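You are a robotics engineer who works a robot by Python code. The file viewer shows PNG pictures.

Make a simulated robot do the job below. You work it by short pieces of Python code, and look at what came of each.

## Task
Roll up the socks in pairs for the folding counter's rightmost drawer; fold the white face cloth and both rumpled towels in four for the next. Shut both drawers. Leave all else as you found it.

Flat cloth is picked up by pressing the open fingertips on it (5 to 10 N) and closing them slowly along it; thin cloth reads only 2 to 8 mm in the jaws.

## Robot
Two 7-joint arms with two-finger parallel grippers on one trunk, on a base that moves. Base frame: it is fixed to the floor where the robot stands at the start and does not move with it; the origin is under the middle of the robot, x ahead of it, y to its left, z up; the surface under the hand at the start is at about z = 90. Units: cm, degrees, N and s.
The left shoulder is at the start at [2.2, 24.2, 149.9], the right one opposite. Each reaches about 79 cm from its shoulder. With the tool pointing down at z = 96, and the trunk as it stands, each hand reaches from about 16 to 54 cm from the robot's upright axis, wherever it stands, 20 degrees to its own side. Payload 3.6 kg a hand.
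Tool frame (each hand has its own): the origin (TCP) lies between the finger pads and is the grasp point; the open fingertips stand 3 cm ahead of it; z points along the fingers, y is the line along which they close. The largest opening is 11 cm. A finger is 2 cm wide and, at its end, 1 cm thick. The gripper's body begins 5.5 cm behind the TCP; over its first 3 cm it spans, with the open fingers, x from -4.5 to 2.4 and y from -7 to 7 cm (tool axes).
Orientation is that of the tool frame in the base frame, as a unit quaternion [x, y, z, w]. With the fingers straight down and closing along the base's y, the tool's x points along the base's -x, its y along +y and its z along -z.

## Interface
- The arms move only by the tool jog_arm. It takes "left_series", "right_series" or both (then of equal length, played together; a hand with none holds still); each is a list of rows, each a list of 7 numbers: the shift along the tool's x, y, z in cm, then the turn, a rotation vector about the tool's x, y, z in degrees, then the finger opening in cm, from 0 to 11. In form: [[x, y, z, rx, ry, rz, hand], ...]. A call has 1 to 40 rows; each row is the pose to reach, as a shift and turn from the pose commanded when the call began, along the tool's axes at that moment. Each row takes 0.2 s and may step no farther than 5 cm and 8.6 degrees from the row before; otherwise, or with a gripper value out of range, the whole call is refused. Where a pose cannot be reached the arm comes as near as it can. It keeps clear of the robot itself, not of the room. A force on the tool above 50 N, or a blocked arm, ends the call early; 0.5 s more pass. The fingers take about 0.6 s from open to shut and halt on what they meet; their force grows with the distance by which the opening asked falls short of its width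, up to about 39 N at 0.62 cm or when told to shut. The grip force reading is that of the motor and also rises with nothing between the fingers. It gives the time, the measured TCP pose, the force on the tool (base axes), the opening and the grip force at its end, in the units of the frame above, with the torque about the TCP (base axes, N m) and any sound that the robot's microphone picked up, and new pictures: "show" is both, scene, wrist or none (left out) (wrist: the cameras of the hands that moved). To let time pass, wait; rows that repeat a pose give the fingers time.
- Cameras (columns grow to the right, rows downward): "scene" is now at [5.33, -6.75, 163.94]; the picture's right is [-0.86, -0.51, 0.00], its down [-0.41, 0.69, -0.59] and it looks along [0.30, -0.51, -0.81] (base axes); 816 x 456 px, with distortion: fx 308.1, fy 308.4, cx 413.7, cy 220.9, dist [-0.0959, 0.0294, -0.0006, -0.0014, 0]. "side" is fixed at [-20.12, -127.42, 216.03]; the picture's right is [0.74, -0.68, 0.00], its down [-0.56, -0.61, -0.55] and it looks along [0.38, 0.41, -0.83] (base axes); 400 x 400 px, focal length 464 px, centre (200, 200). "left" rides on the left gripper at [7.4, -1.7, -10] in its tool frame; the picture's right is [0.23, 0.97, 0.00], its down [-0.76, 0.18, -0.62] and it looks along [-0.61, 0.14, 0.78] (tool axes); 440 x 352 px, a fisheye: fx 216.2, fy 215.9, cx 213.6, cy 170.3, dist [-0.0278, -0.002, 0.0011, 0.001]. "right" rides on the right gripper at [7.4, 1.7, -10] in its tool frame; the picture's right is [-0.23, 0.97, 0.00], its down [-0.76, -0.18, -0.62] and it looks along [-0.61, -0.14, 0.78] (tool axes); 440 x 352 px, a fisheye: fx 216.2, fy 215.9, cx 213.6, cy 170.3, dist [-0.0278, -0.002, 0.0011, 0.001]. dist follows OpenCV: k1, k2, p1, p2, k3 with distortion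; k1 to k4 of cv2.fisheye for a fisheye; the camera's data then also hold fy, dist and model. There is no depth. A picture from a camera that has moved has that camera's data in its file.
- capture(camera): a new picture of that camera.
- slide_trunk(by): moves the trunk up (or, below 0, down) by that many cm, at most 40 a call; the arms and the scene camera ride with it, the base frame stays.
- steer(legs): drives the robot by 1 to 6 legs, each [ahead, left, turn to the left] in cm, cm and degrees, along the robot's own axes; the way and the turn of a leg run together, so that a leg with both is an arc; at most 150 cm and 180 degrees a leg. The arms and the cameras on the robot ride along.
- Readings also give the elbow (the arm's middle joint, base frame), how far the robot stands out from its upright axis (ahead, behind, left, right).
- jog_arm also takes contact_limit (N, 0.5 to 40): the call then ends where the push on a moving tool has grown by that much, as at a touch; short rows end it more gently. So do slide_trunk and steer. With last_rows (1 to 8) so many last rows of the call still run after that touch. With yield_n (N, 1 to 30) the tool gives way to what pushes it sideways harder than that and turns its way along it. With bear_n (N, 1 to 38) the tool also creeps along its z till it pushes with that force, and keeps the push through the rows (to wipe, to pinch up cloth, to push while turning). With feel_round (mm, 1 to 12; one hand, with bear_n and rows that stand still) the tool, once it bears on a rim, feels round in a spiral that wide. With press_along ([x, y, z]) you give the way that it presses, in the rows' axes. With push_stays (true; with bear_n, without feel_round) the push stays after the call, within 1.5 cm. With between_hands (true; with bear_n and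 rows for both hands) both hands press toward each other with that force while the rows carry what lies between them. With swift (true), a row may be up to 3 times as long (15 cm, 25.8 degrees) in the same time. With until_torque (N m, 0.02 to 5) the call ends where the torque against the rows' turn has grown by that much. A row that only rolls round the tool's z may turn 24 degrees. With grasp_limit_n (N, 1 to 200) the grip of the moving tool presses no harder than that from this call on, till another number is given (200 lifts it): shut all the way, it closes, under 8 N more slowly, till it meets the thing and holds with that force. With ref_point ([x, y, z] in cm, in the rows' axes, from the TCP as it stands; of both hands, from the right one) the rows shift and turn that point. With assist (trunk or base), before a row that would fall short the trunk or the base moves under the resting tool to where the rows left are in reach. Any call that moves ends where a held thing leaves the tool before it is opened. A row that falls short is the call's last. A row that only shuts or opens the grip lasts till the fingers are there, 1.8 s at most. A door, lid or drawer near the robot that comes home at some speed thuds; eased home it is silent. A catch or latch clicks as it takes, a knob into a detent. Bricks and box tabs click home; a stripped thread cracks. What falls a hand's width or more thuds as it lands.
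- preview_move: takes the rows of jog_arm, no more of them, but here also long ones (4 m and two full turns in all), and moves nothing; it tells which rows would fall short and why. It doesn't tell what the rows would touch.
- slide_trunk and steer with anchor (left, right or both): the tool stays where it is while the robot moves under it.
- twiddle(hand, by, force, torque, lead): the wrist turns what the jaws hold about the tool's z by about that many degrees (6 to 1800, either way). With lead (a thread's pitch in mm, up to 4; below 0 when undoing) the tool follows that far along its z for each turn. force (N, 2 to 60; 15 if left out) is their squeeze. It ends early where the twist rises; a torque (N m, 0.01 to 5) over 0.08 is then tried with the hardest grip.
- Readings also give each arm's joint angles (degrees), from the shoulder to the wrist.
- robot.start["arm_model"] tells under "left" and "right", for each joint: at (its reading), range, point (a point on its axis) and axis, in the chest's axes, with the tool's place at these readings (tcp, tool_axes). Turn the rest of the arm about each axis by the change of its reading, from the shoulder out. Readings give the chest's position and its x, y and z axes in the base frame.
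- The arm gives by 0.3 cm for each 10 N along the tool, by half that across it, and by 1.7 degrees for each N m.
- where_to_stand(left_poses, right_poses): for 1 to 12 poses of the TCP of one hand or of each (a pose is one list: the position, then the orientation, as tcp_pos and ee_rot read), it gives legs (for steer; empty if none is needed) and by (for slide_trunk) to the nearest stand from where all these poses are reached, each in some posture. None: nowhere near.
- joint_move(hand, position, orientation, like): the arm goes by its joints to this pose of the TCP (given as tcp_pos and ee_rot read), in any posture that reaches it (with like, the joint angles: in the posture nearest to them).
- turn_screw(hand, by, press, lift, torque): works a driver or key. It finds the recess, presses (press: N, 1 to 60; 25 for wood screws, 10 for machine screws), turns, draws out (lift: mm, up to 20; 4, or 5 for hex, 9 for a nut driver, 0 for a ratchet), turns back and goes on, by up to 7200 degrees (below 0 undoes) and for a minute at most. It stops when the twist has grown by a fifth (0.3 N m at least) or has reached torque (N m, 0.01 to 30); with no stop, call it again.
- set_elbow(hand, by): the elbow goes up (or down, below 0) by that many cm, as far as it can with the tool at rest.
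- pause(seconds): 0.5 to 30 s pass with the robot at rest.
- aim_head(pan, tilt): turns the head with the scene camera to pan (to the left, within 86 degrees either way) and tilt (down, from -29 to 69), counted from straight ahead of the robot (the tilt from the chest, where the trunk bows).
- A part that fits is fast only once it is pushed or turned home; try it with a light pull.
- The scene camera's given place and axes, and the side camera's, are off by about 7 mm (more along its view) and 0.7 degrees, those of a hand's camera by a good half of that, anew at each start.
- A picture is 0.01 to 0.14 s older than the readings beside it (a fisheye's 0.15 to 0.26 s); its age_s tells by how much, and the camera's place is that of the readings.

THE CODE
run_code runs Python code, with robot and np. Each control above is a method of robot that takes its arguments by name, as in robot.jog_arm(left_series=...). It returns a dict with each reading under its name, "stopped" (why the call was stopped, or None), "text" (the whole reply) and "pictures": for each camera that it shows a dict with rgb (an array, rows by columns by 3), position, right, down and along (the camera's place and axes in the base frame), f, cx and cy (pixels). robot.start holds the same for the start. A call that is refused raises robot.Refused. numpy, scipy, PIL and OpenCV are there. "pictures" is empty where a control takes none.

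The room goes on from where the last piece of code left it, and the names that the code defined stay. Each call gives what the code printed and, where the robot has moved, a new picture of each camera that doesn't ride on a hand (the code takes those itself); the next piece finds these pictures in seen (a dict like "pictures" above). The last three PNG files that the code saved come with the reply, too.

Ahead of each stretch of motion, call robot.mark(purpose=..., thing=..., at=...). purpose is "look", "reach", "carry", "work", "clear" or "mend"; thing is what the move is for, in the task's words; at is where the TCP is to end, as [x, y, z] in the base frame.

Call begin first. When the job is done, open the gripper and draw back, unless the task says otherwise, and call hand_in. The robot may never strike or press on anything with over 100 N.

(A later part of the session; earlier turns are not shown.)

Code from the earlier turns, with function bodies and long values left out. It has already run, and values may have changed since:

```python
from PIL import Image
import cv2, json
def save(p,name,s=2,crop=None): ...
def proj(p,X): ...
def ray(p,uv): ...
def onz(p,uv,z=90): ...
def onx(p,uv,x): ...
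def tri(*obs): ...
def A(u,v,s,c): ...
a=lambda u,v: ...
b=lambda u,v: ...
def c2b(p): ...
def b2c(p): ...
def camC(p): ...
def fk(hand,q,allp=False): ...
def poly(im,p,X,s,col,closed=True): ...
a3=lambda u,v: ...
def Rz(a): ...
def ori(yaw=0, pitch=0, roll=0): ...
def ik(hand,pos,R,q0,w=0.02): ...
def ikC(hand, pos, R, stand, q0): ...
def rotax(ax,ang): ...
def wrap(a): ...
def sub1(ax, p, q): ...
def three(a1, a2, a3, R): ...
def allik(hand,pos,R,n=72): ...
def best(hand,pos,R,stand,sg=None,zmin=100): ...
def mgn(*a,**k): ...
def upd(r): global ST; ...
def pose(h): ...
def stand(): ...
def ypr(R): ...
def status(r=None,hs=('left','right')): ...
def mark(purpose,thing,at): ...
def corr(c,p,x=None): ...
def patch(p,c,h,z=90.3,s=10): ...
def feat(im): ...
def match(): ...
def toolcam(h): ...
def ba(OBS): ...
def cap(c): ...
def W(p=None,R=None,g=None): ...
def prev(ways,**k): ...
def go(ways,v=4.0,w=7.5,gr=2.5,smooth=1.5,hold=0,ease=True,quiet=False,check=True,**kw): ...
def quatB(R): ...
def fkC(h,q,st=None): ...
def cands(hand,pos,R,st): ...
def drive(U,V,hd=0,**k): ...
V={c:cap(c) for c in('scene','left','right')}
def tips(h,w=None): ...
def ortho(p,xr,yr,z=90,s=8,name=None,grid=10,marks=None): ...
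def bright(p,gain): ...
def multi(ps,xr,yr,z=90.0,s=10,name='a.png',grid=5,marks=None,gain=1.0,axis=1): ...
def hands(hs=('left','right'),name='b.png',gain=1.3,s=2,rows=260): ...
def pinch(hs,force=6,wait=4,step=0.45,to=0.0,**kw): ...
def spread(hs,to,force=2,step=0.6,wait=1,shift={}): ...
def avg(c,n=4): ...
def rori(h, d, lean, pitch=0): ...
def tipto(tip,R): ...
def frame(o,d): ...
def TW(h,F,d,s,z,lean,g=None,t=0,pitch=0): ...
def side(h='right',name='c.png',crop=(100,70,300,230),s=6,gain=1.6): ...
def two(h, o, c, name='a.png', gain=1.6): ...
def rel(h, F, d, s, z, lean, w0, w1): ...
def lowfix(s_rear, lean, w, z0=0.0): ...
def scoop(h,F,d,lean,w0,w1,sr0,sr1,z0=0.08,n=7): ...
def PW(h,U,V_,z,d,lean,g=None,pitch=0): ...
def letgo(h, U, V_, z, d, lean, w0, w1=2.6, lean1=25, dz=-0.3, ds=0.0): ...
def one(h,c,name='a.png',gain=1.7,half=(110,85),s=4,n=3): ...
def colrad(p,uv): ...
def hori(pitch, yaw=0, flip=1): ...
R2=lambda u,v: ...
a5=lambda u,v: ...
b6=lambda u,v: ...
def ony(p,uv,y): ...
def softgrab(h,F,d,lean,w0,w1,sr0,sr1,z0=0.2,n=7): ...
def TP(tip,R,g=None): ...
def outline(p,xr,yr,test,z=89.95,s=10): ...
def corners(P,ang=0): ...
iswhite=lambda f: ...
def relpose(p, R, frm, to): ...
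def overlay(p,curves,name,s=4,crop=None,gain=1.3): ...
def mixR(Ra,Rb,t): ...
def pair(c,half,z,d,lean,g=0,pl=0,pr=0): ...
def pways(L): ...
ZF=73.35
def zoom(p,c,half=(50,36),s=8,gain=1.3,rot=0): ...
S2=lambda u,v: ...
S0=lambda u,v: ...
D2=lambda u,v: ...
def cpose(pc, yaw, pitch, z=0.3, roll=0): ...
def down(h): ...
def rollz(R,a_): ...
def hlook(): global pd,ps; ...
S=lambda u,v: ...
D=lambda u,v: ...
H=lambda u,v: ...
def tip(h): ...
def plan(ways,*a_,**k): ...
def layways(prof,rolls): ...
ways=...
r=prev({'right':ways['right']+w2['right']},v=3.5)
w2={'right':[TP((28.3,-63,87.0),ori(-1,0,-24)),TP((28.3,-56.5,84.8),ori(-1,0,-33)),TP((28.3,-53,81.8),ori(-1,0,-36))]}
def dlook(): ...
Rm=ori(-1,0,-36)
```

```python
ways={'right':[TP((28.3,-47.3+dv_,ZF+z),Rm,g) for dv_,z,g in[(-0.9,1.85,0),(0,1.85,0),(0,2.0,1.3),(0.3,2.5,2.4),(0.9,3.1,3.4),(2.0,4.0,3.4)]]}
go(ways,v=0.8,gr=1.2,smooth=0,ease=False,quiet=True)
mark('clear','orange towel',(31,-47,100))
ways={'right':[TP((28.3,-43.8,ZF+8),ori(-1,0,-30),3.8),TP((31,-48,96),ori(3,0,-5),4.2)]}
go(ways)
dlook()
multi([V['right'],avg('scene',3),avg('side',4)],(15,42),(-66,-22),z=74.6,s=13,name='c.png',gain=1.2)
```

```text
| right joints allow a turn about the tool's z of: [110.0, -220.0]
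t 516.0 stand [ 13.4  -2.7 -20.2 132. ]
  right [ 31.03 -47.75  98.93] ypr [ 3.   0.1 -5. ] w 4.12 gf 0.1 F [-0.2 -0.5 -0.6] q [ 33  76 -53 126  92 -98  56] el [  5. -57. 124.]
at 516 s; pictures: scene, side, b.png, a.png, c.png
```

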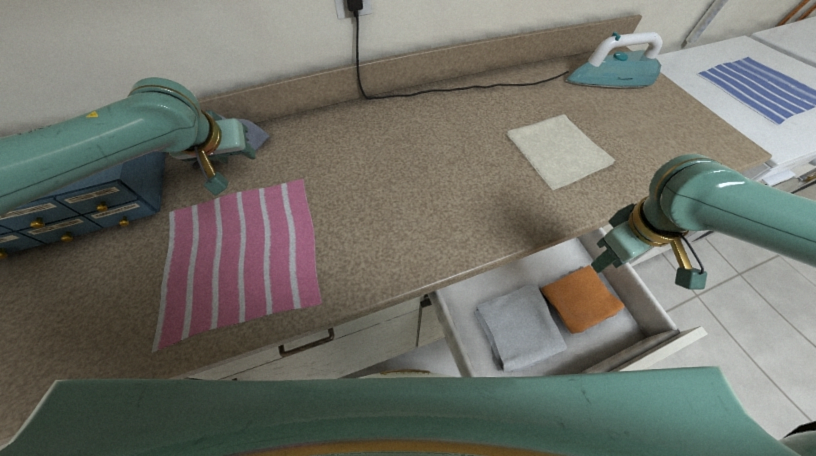

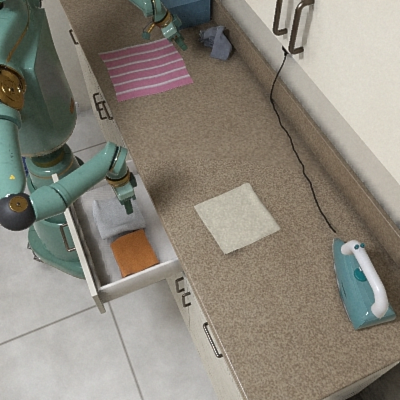

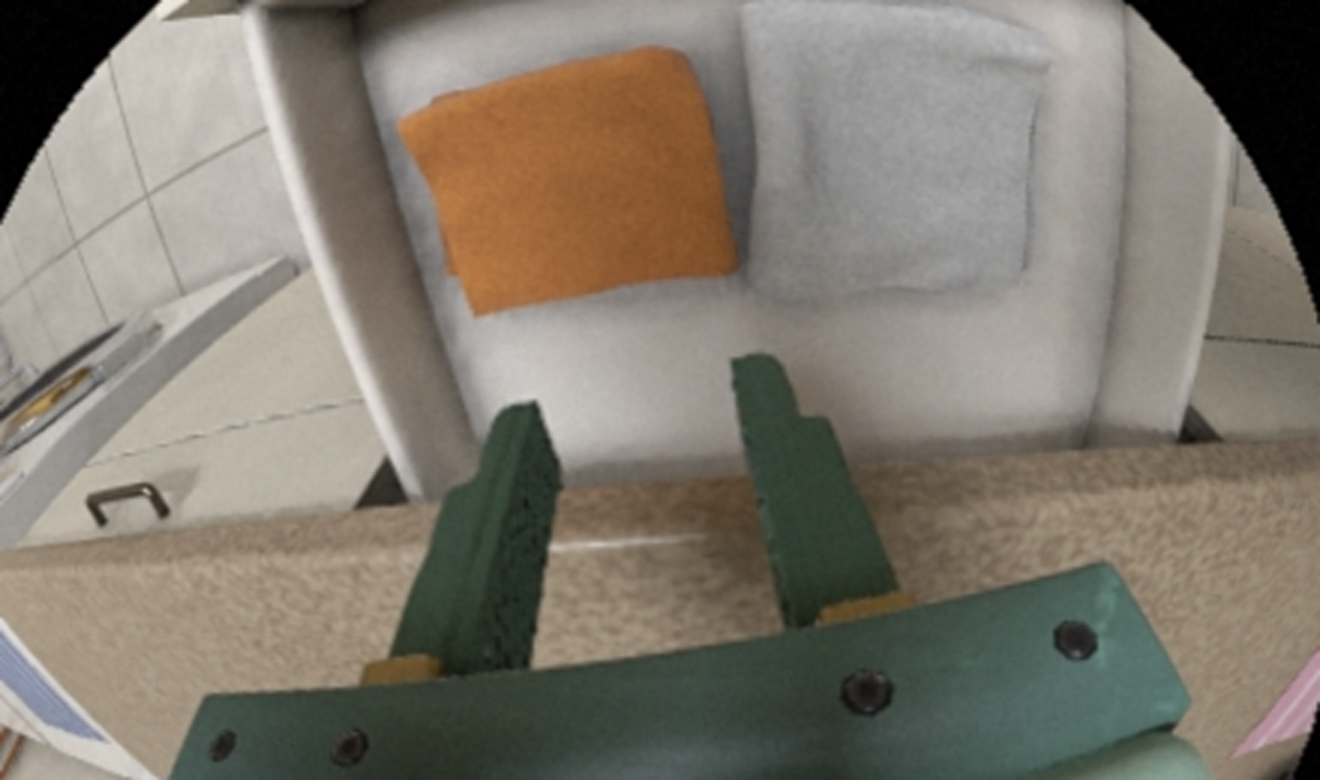

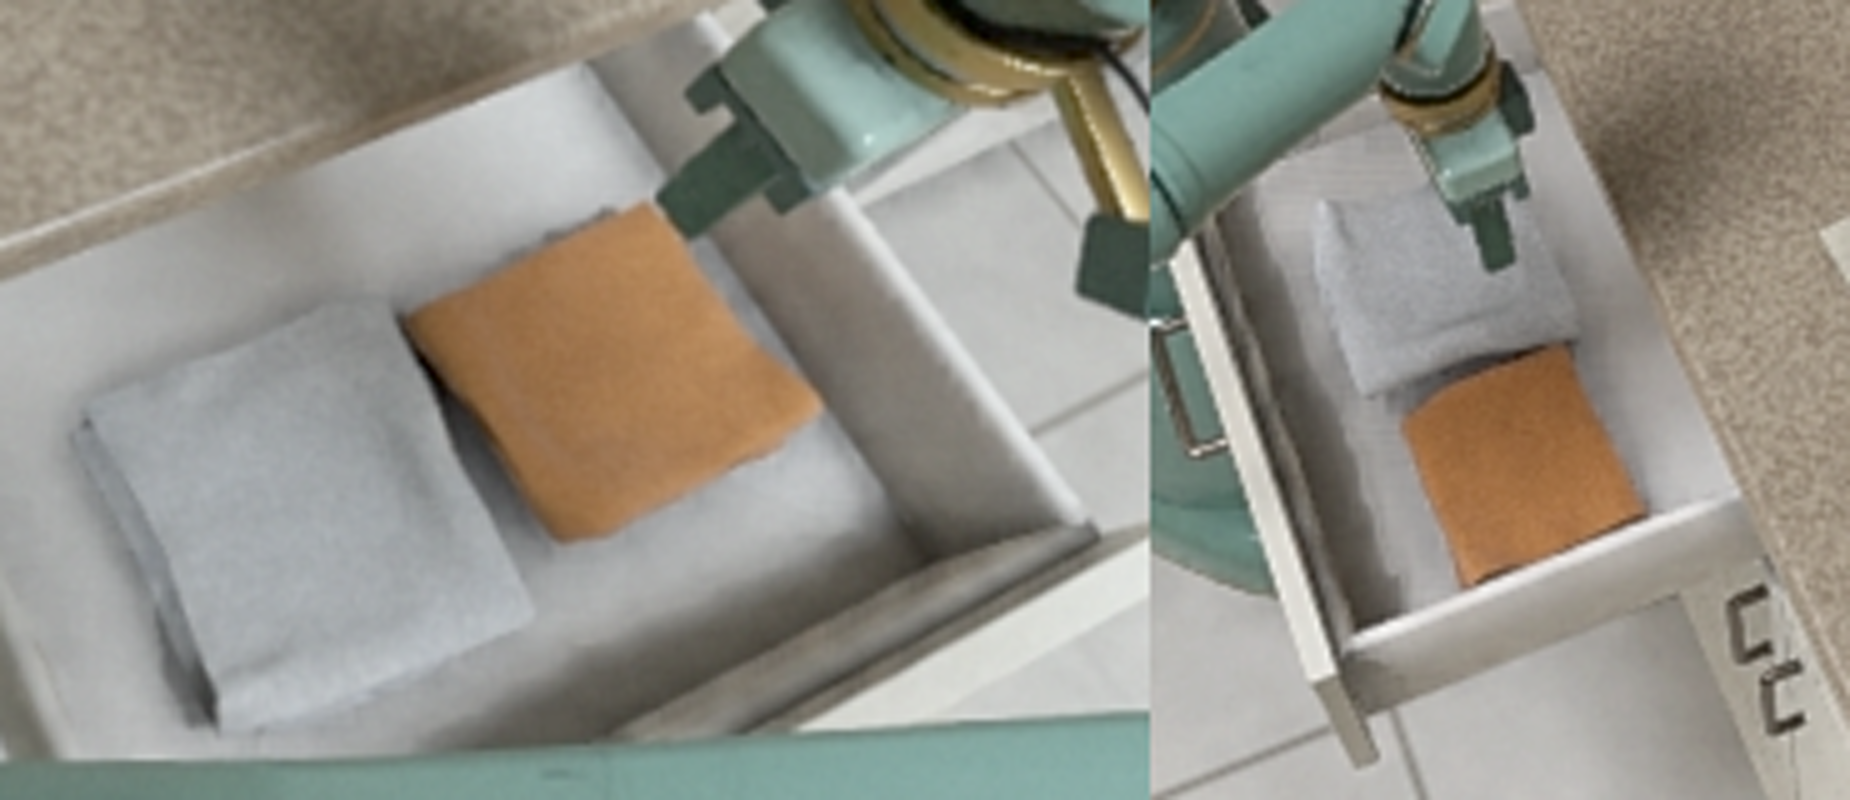

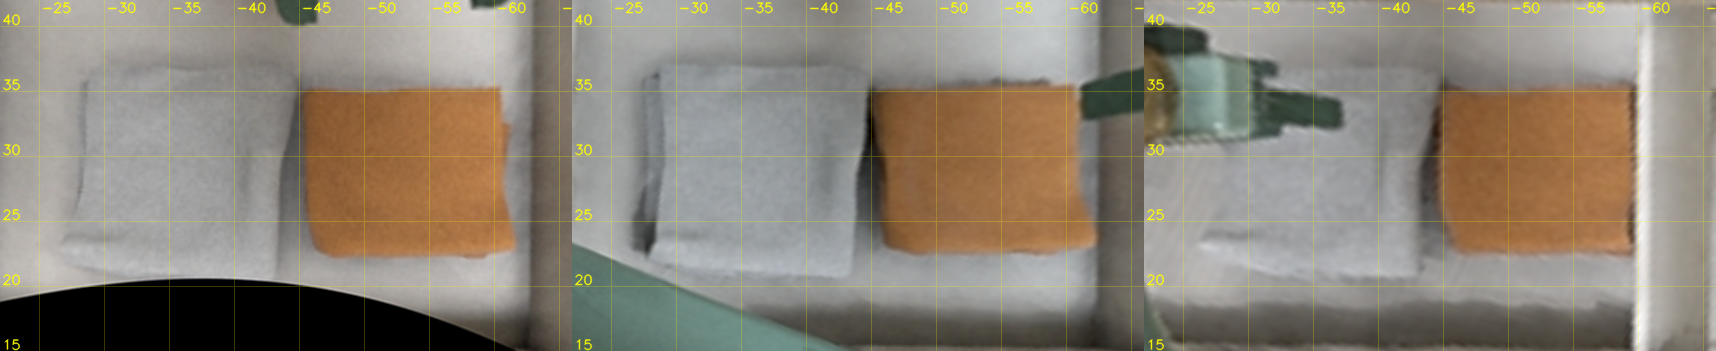

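```python
V['gr_d']=avg('side',12)
g2,g3,g1=V['gr_l2'],V['gr_l3'],V['tw_l1']
def crop_im(p,crop,s,gain=1.6):
    return cv2.resize(np.ascontiguousarray(bright(p,gain)['rgb'][crop[1]:crop[3],crop[0]:crop[2]]),None,fx=s,fy=s,interpolation=cv2.INTER_CUBIC)
Image.fromarray(crop_im(g2,(250,70,440,220),7,2.0)).save('a.png')
Image.fromarray(crop_im(g3,(180,105,330,205),9,1.5)).save('b.png')
Image.fromarray(np.concatenate([crop_im(g1,(335,70,431,166),8,1.6),crop_im(V['gr_d'],(186,14,250,78),12,1.6)],1)).save('c.png')
```

```text
at 516 s; pictures: a.png, b.png, c.png
```

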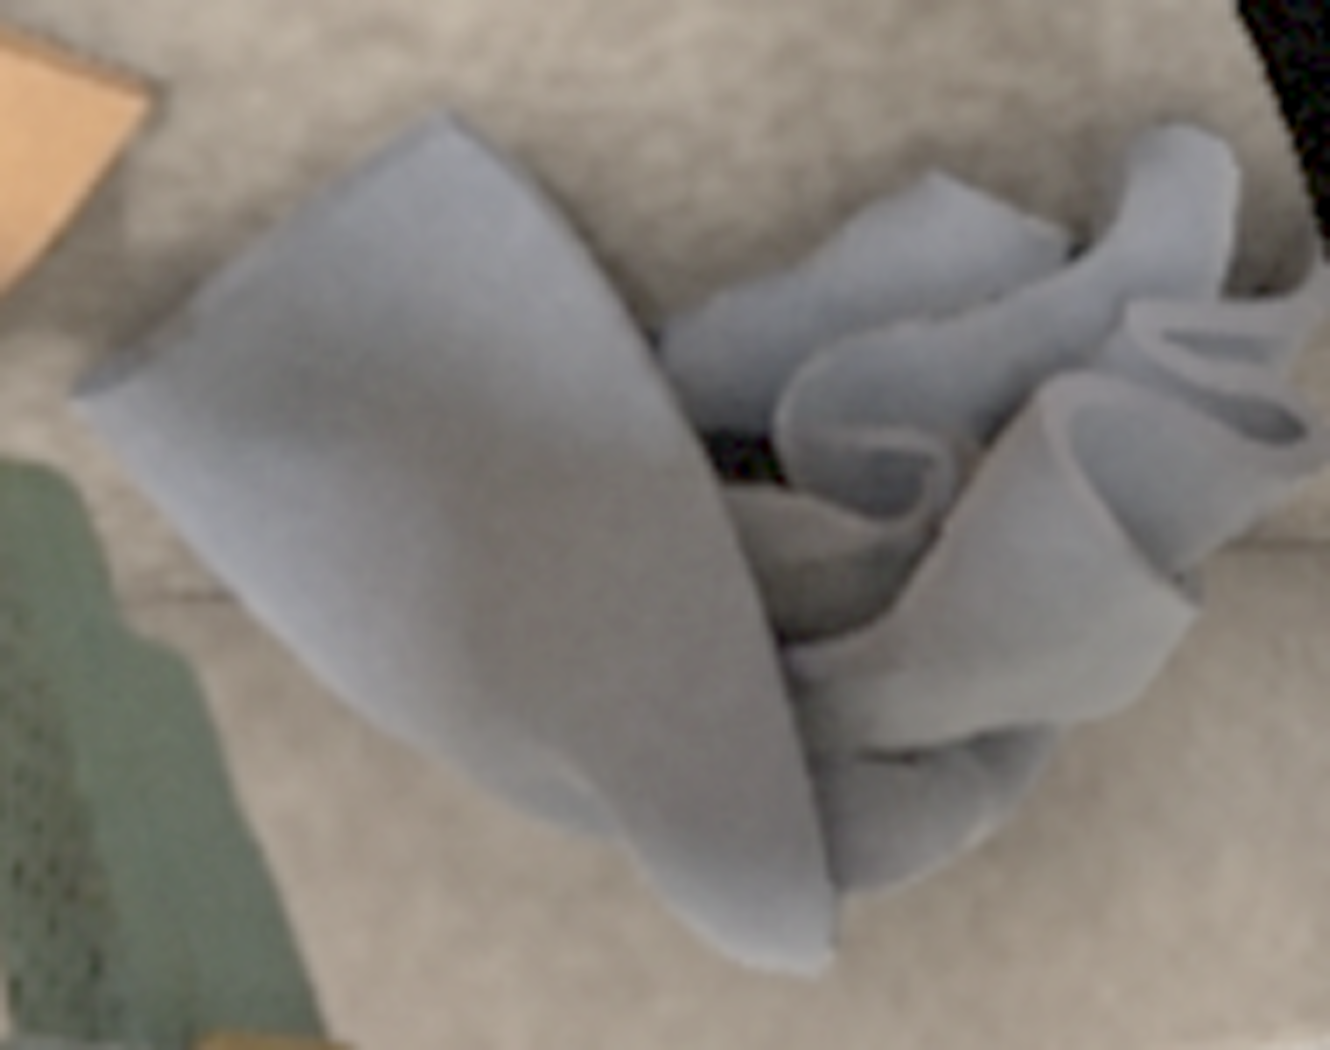

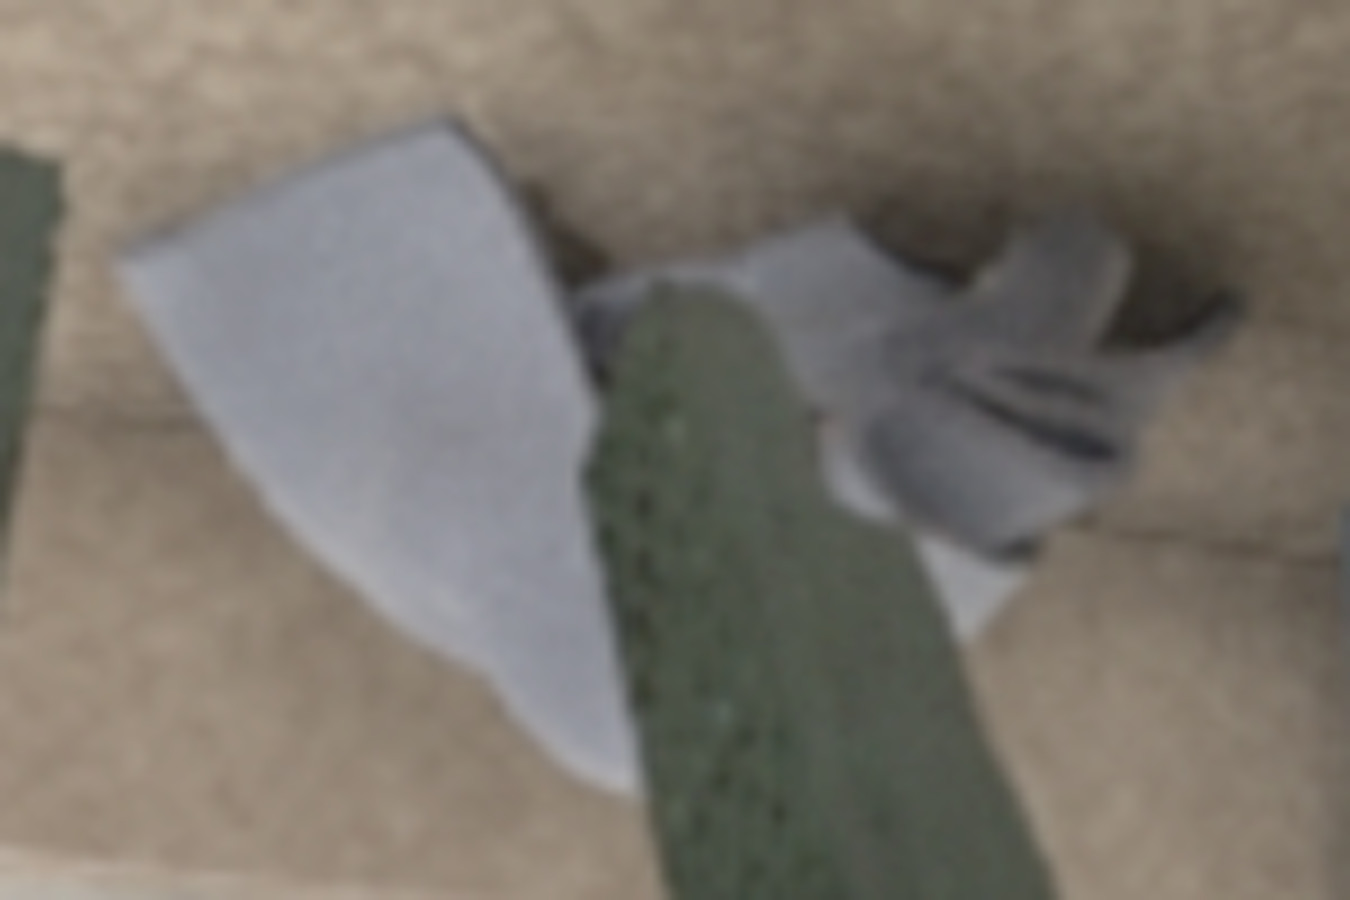

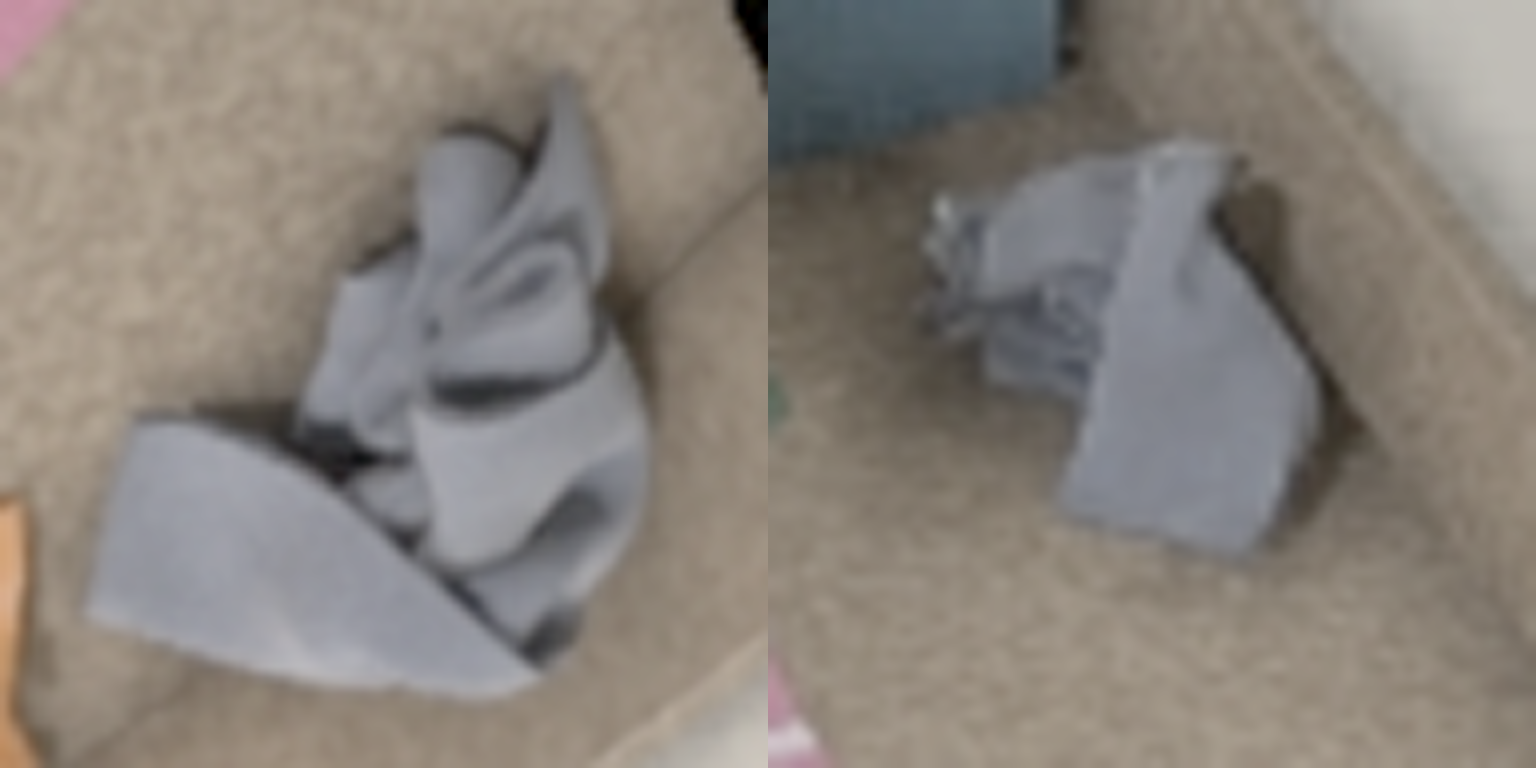

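```python
G2=lambda u,v:(g2,A(u,v,7,(250,70)));G3=lambda u,v:(g3,A(u,v,9,(180,105)));G1=lambda u,v:(g1,A(u,v,8,(335,70)));GD=lambda u,v:(V['gr_d'],A(u-768,v,12,(186,14)))
GS=lambda u,v:(V['tw_s2'],A(u,v,8,(219,76)))
print('corner',tri(G2(440,112),G3(450,122),G1(135,415),GD(1060,515),GS(672,520)))
print('A fold',tri(G2(70,398),G3(115,262),G1(85,610),GD(1250,555),GS(840,390)))
print('top',tri(G2(825,970),G1(545,668),GS(435,165)))
print('G2',tri(G2(1060,375),G1(415,410),GS(428,430)))
print('G3',tri(G2(935,170),G3(840,215),G1(345,278),GS(463,520)))
# edge B: match by epipolar search
Bs=np.array([[672,520],[585,430],[520,330],[450,210]],float)
for uv in [(560,215),(660,360),(760,600)]:
    bestm=min((tri(G2(*uv),GS(*(Bs[i]+(Bs[i+1]-Bs[i])*t))) for i in range(3) for t in np.linspace(0,1,30)),key=lambda x:x[1][0]);print('B',bestm)
st=tuple(stand())
for zc in (132,127,122):
  for yw in (-4,-15,-25):
    print(zc,yw,[(pt,mgn('left',*cpose((89.9,10.3),yw,pt),st[:3]+(zc,),sg=-1)) for pt in (25,30,35,40,45,50)])
```

```text
corner (array([87.21, 10.78, 89.62]), array([0.11, 0.22, 0.51, 0.09, 0.29]))
A fold (array([91.65,  5.34, 90.2 ]), array([0.05, 0.15, 0.62, 0.25, 0.21]))
top (array([94.63, 15.79, 98.  ]), array([0.06, 0.51, 0.46]))
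G2 (array([86.84, 16.96, 94.37]), array([0.37, 0.09, 0.44]))
G3 (array([87.73, 17.24, 90.28]), array([0.1 , 0.08, 0.36, 0.28]))
B (array([92.7 , 13.09, 86.68]), array([0.01, 0.01]))
B (array([90.78, 13.55, 90.89]), array([0., 0.]))
B (array([104.45,  18.77,  87.71]), array([0., 0.]))
132 -4 [(25, -1), (30, -1), (35, 22), (40, 34), (45, 40), (50, 44)]
132 -15 [(25, -1), (30, -1), (35, 21), (40, 33), (45, 39), (50, 43)]
132 -25 [(25, -1), (30, -1), (35, -1), (40, 27), (45, 34), (50, 39)]
127 -4 [(25, -1), (30, 28), (35, 40), (40, 47), (45, 52), (50, 56)]
127 -15 [(25, -1), (30, 28), (35, 39), (40, 47), (45, 52), (50, 55)]
127 -25 [(25, -1), (30, 22), (35, 35), (40, 43), (45, 48), (50, 52)]
122 -4 [(25, 25), (30, 40), (35, 49), (40, 55), (45, 60), (50, 64)]
122 -15 [(25, 24), (30, 39), (35, 48), (40, 55), (45, 60), (50, 63)]
122 -25 [(25, 18), (30, 36), (35, 45), (40, 52), (45, 57), (50, 60)]
at 516 s; pictures: none, as the robot has not moved
```

```python
pcg=np.array([90.0,10.5])
pp,Rp=cpose(pcg-[1.8,-0.1],-5,40,z=5.0)
ways={'left':[W(pp,Rp,3.5)]}
r=prev(ways)
if 'every row' in r['text']:
    mark('reach','grey towel',cpose(pcg,-5,40)[0])
    go(ways)
    V['left']=avg('left',4)
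    pq,_=cpose(pcg,-5,40,z=0.3)
    fp=[np.array([pq+Rp@[1,s_*(1.75+t_),3] for t_ in(0,1)]) for s_ in(-1,1)]
    overlay(V['left'],fp+[[87.0,10.75,90.1]],'b.png',4,(80,0,400,240),gain=1.6)
```

```text
6 rows: every row is in reach
  | left joints allow a turn about the tool's z of: [270.0, -250.0]
t 517.8 stand [ 13.4  -2.7 -20.2 132. ]
  left [87.04 10.67 97.79] ypr [-5.  39.6 -0. ] w 3.64 gf 0.0 F [-0.8 -0.2 -0.4] q [ 62  42 -73  66  55 -57  68] el [ 53.  29. 120.]
at 518 s; pictures: scene, side, b.png
```

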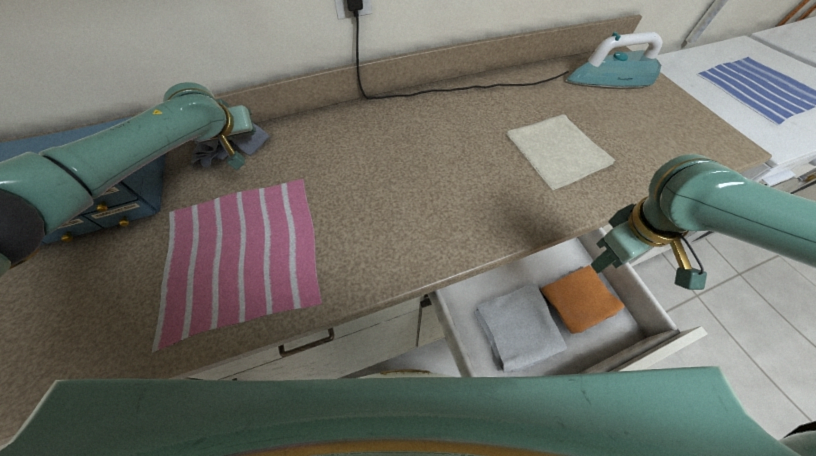

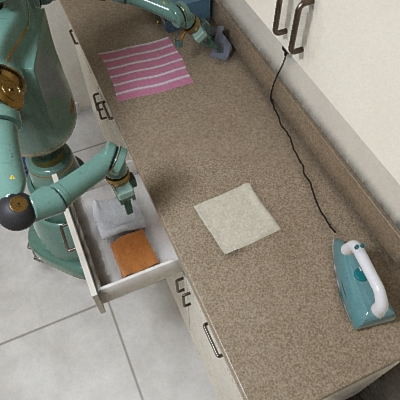

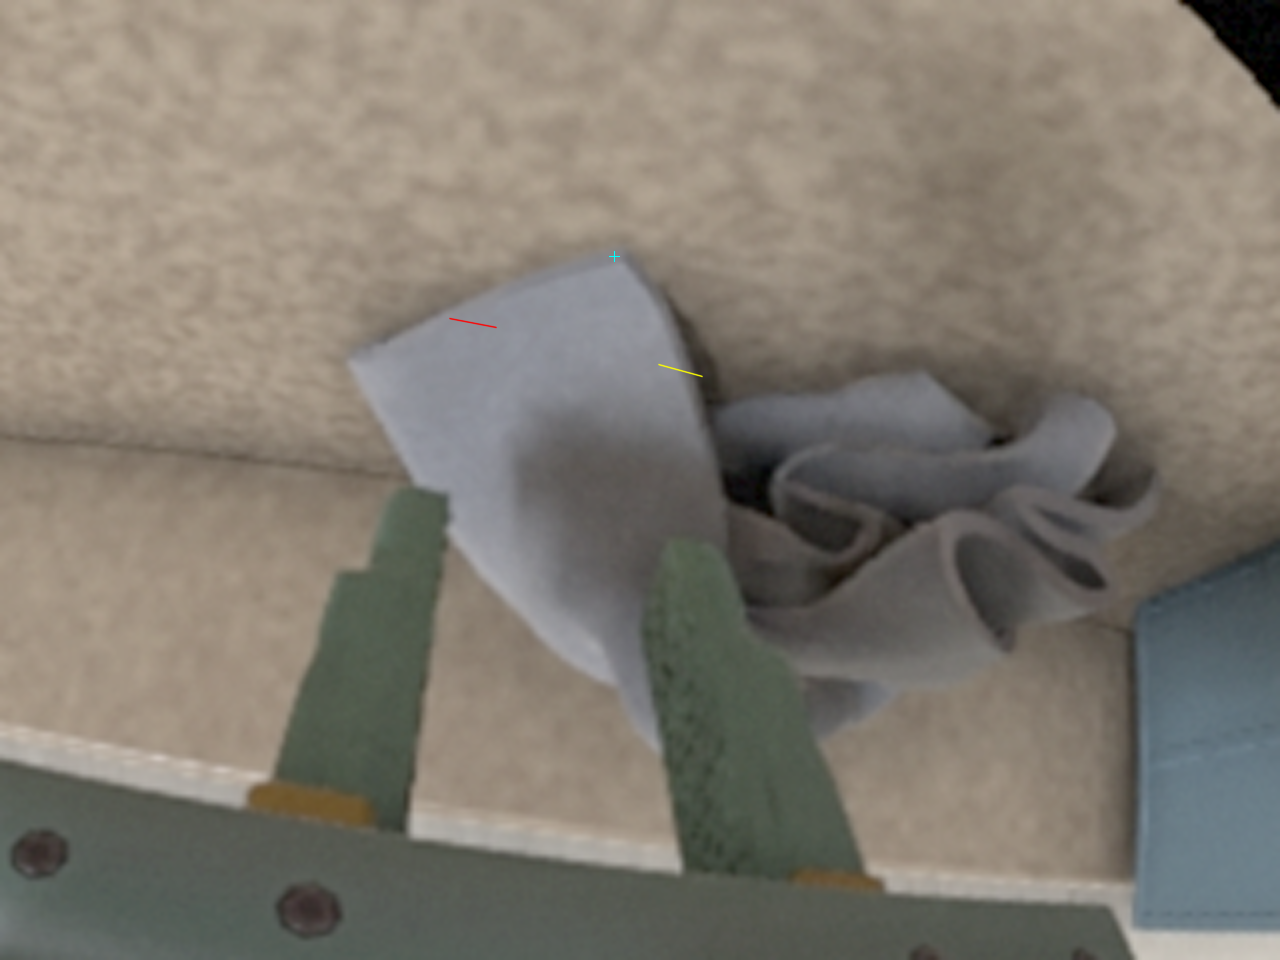

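```python
pcg=np.array([90.3,10.15])
ways={'left':[W(*cpose(pcg,-5,40,z=3.2),3.5),W(*cpose(pcg,-5,40,z=0.5),3.5)]}
go(ways,v=1.3)
V['left']=avg('left',3);save(bright(V['left'],1.6),'b.png',4,crop=(80,40,400,240))
save(bright(avg('side',6),1.5),'a.png',12,crop=(180,14,250,78))
```

```text
| left joints allow a turn about the tool's z of: [260.0, -240.0]
t 519.5 stand [ 13.4  -2.7 -20.2 132. ]
  left [89.14 10.24 93.35] ypr [-5.4 40.3  0.5] w 3.33 gf 0.1 F [-1.2  0.1  1.7] q [ 61  34 -74  49  52 -46  60] el [ 53.  24. 118.]
at 520 s; pictures: scene, side, b.png, a.png
```

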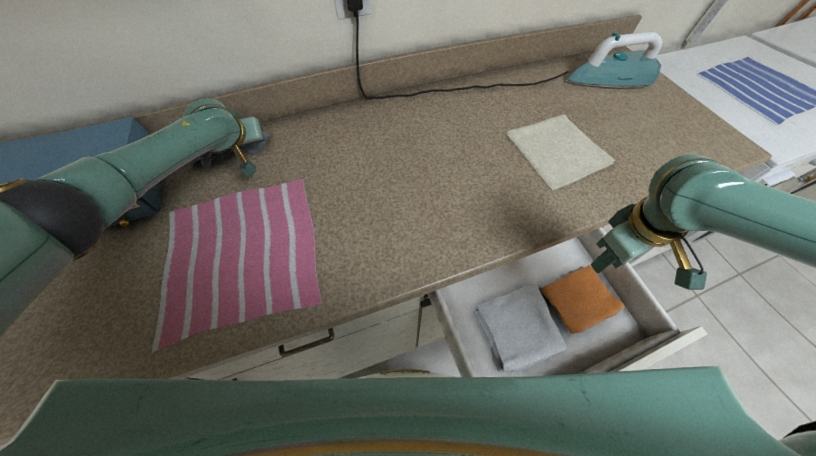

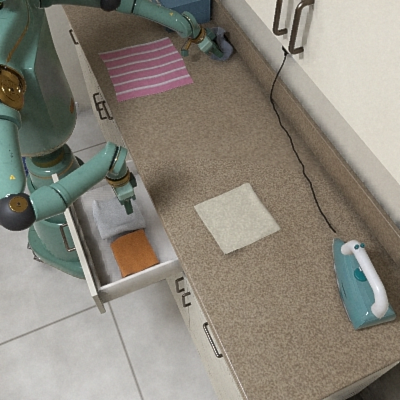

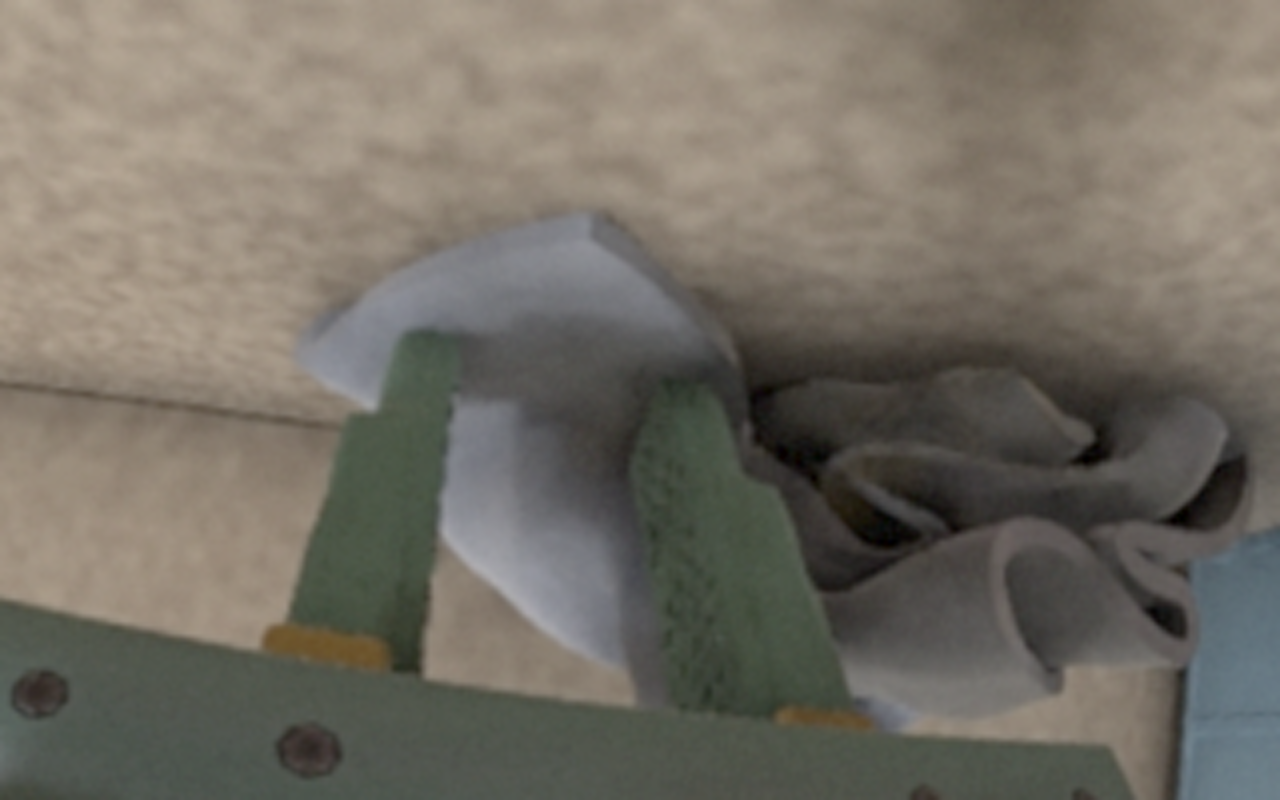

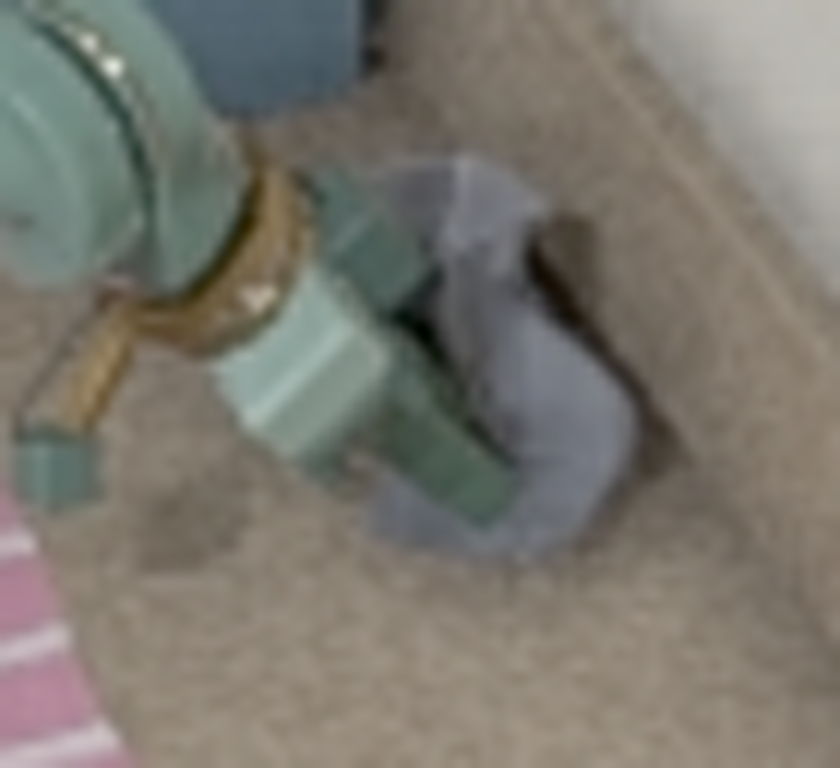

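```python
print(onz(V['left'],A(597,215,4,(80,40)),90.2))
r=pinch(['left'],force=6,wait=2,step=0.5,press_along=down('left'))
V['left']=avg('left',3);save(bright(V['left'],1.6),'b.png',4,crop=(80,40,400,240))
save(bright(avg('side',6),1.5),'a.png',12,crop=(180,14,250,78))
```

```text
[[86.28 10.1  90.2 ]]
  | left_mean force: [-1.48, 0.54, 4.88]
  | right_mean force: [-0.21, -0.4, -0.63]
  | left joints allow a turn about the tool's z of: [260.0, -240.0]
t 524.2 stand [ 13.4  -2.7 -20.2 132. ]
  left [89.12 10.22 92.94] ypr [-5.1 40.5 -0.1] w 0.0 gf 30.8 F [-2.2 -0.5  5.9] q [ 61  33 -73  48  52 -44  59] el [ 53.  24. 118.]
at 524 s; pictures: scene, side, b.png, a.png
```

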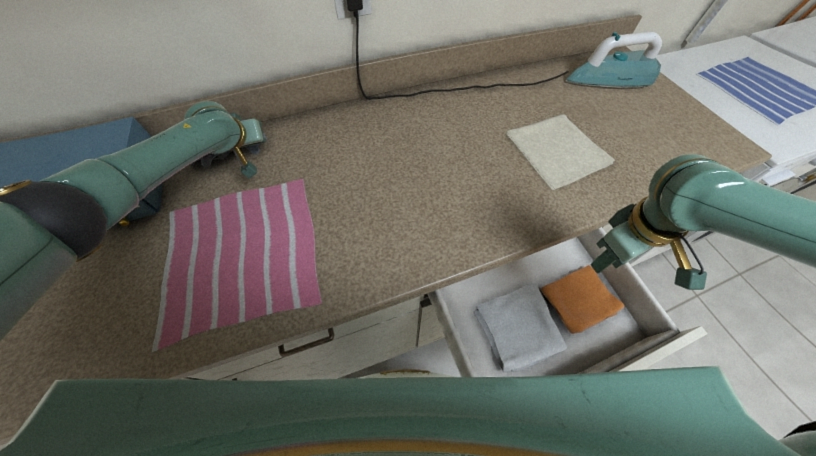

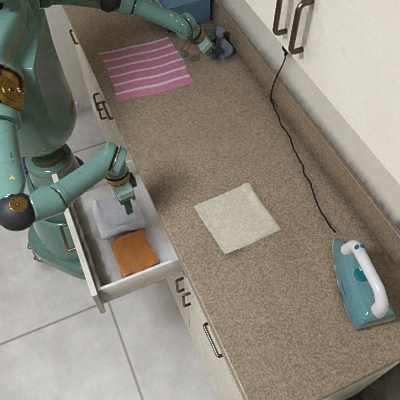

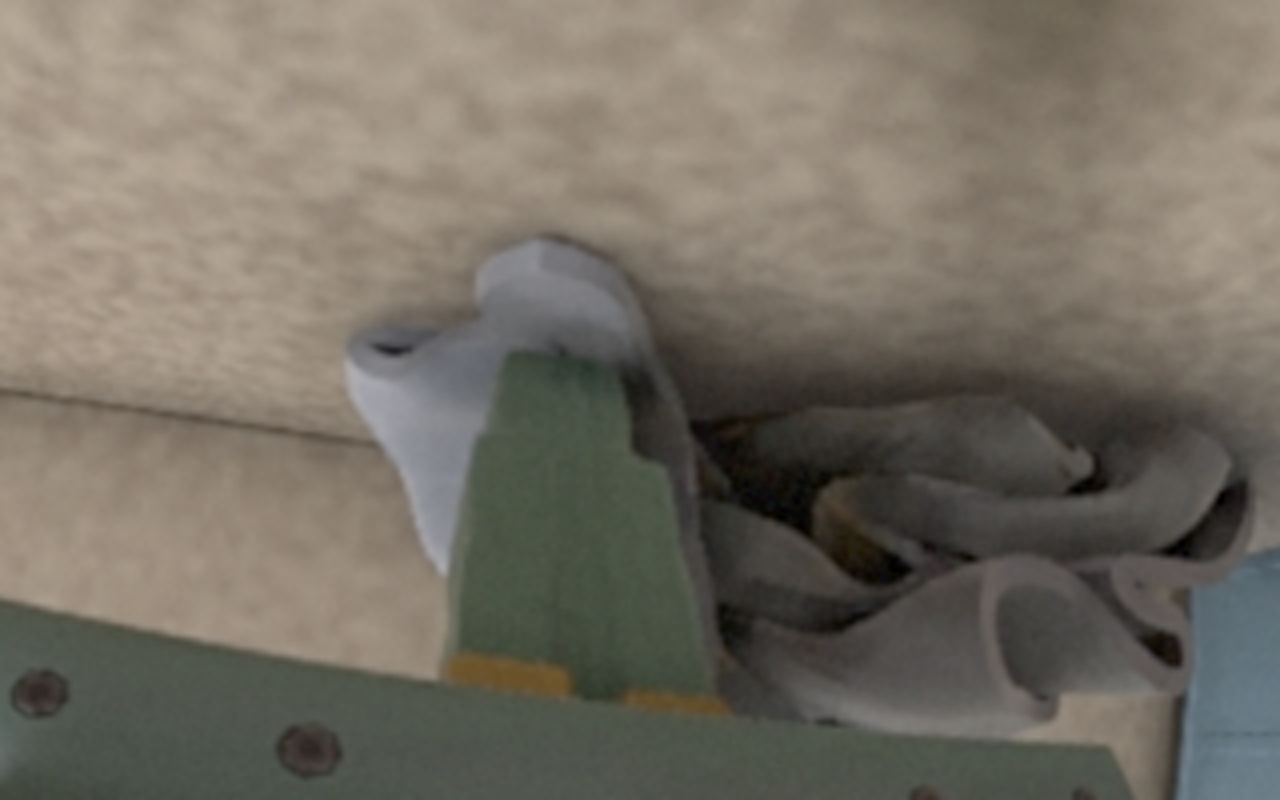

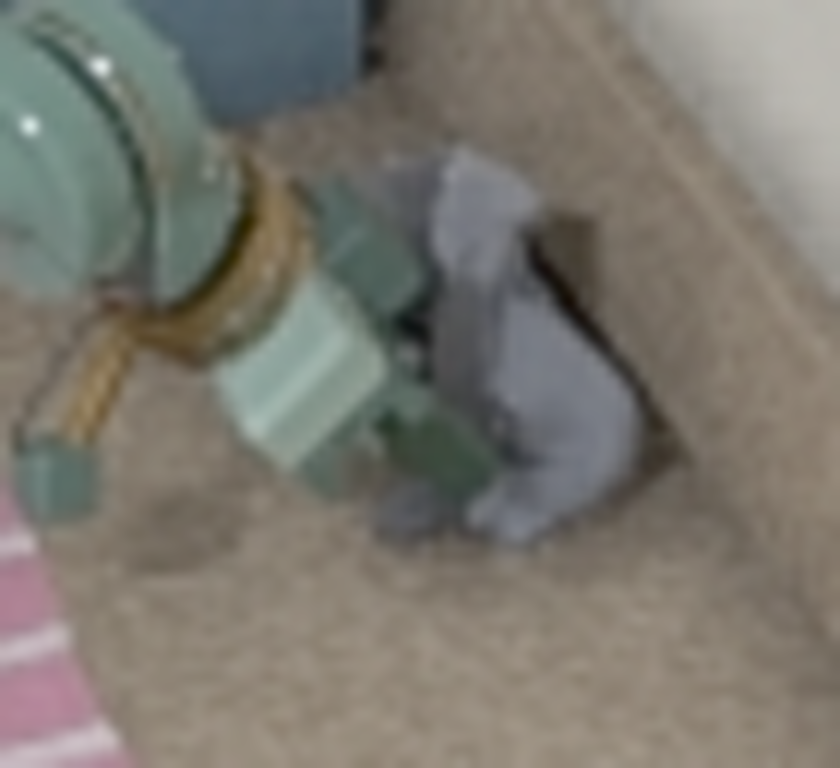

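```python
mark('mend','grey towel',cpose((88.6,10.2),-5,40)[0])
go({'left':[W(*cpose((89.8,10.15),-5,40,z=2.2),0),W(*cpose((88.0,10.2),-5,40,z=4.2),6.5)]},v=2)
V['left']=avg('left',3);save(bright(V['left'],1.6),'b.png',4,crop=(80,20,400,240))
pd=avg('side',8);save(bright(pd,1.5),'a.png',12,crop=(180,14,250,78))
multi([V['left'],pd],(82,96),(2,20),z=90.2,s=45,name='c.png',gain=1.6,grid=2)
```

```text
| left joints allow a turn about the tool's z of: [270.0, -250.0]
t 525.6 stand [ 13.4  -2.7 -20.2 132. ]
  left [86.88 10.34 96.75] ypr [-5.  40.1  0.2] w 6.55 gf 0.1 F [-1.  -0.1 -0.3] q [ 60  41 -71  66  52 -56  69] el [ 53.  28. 119.]
at 526 s; pictures: scene, side, b.png, a.png, c.png
```

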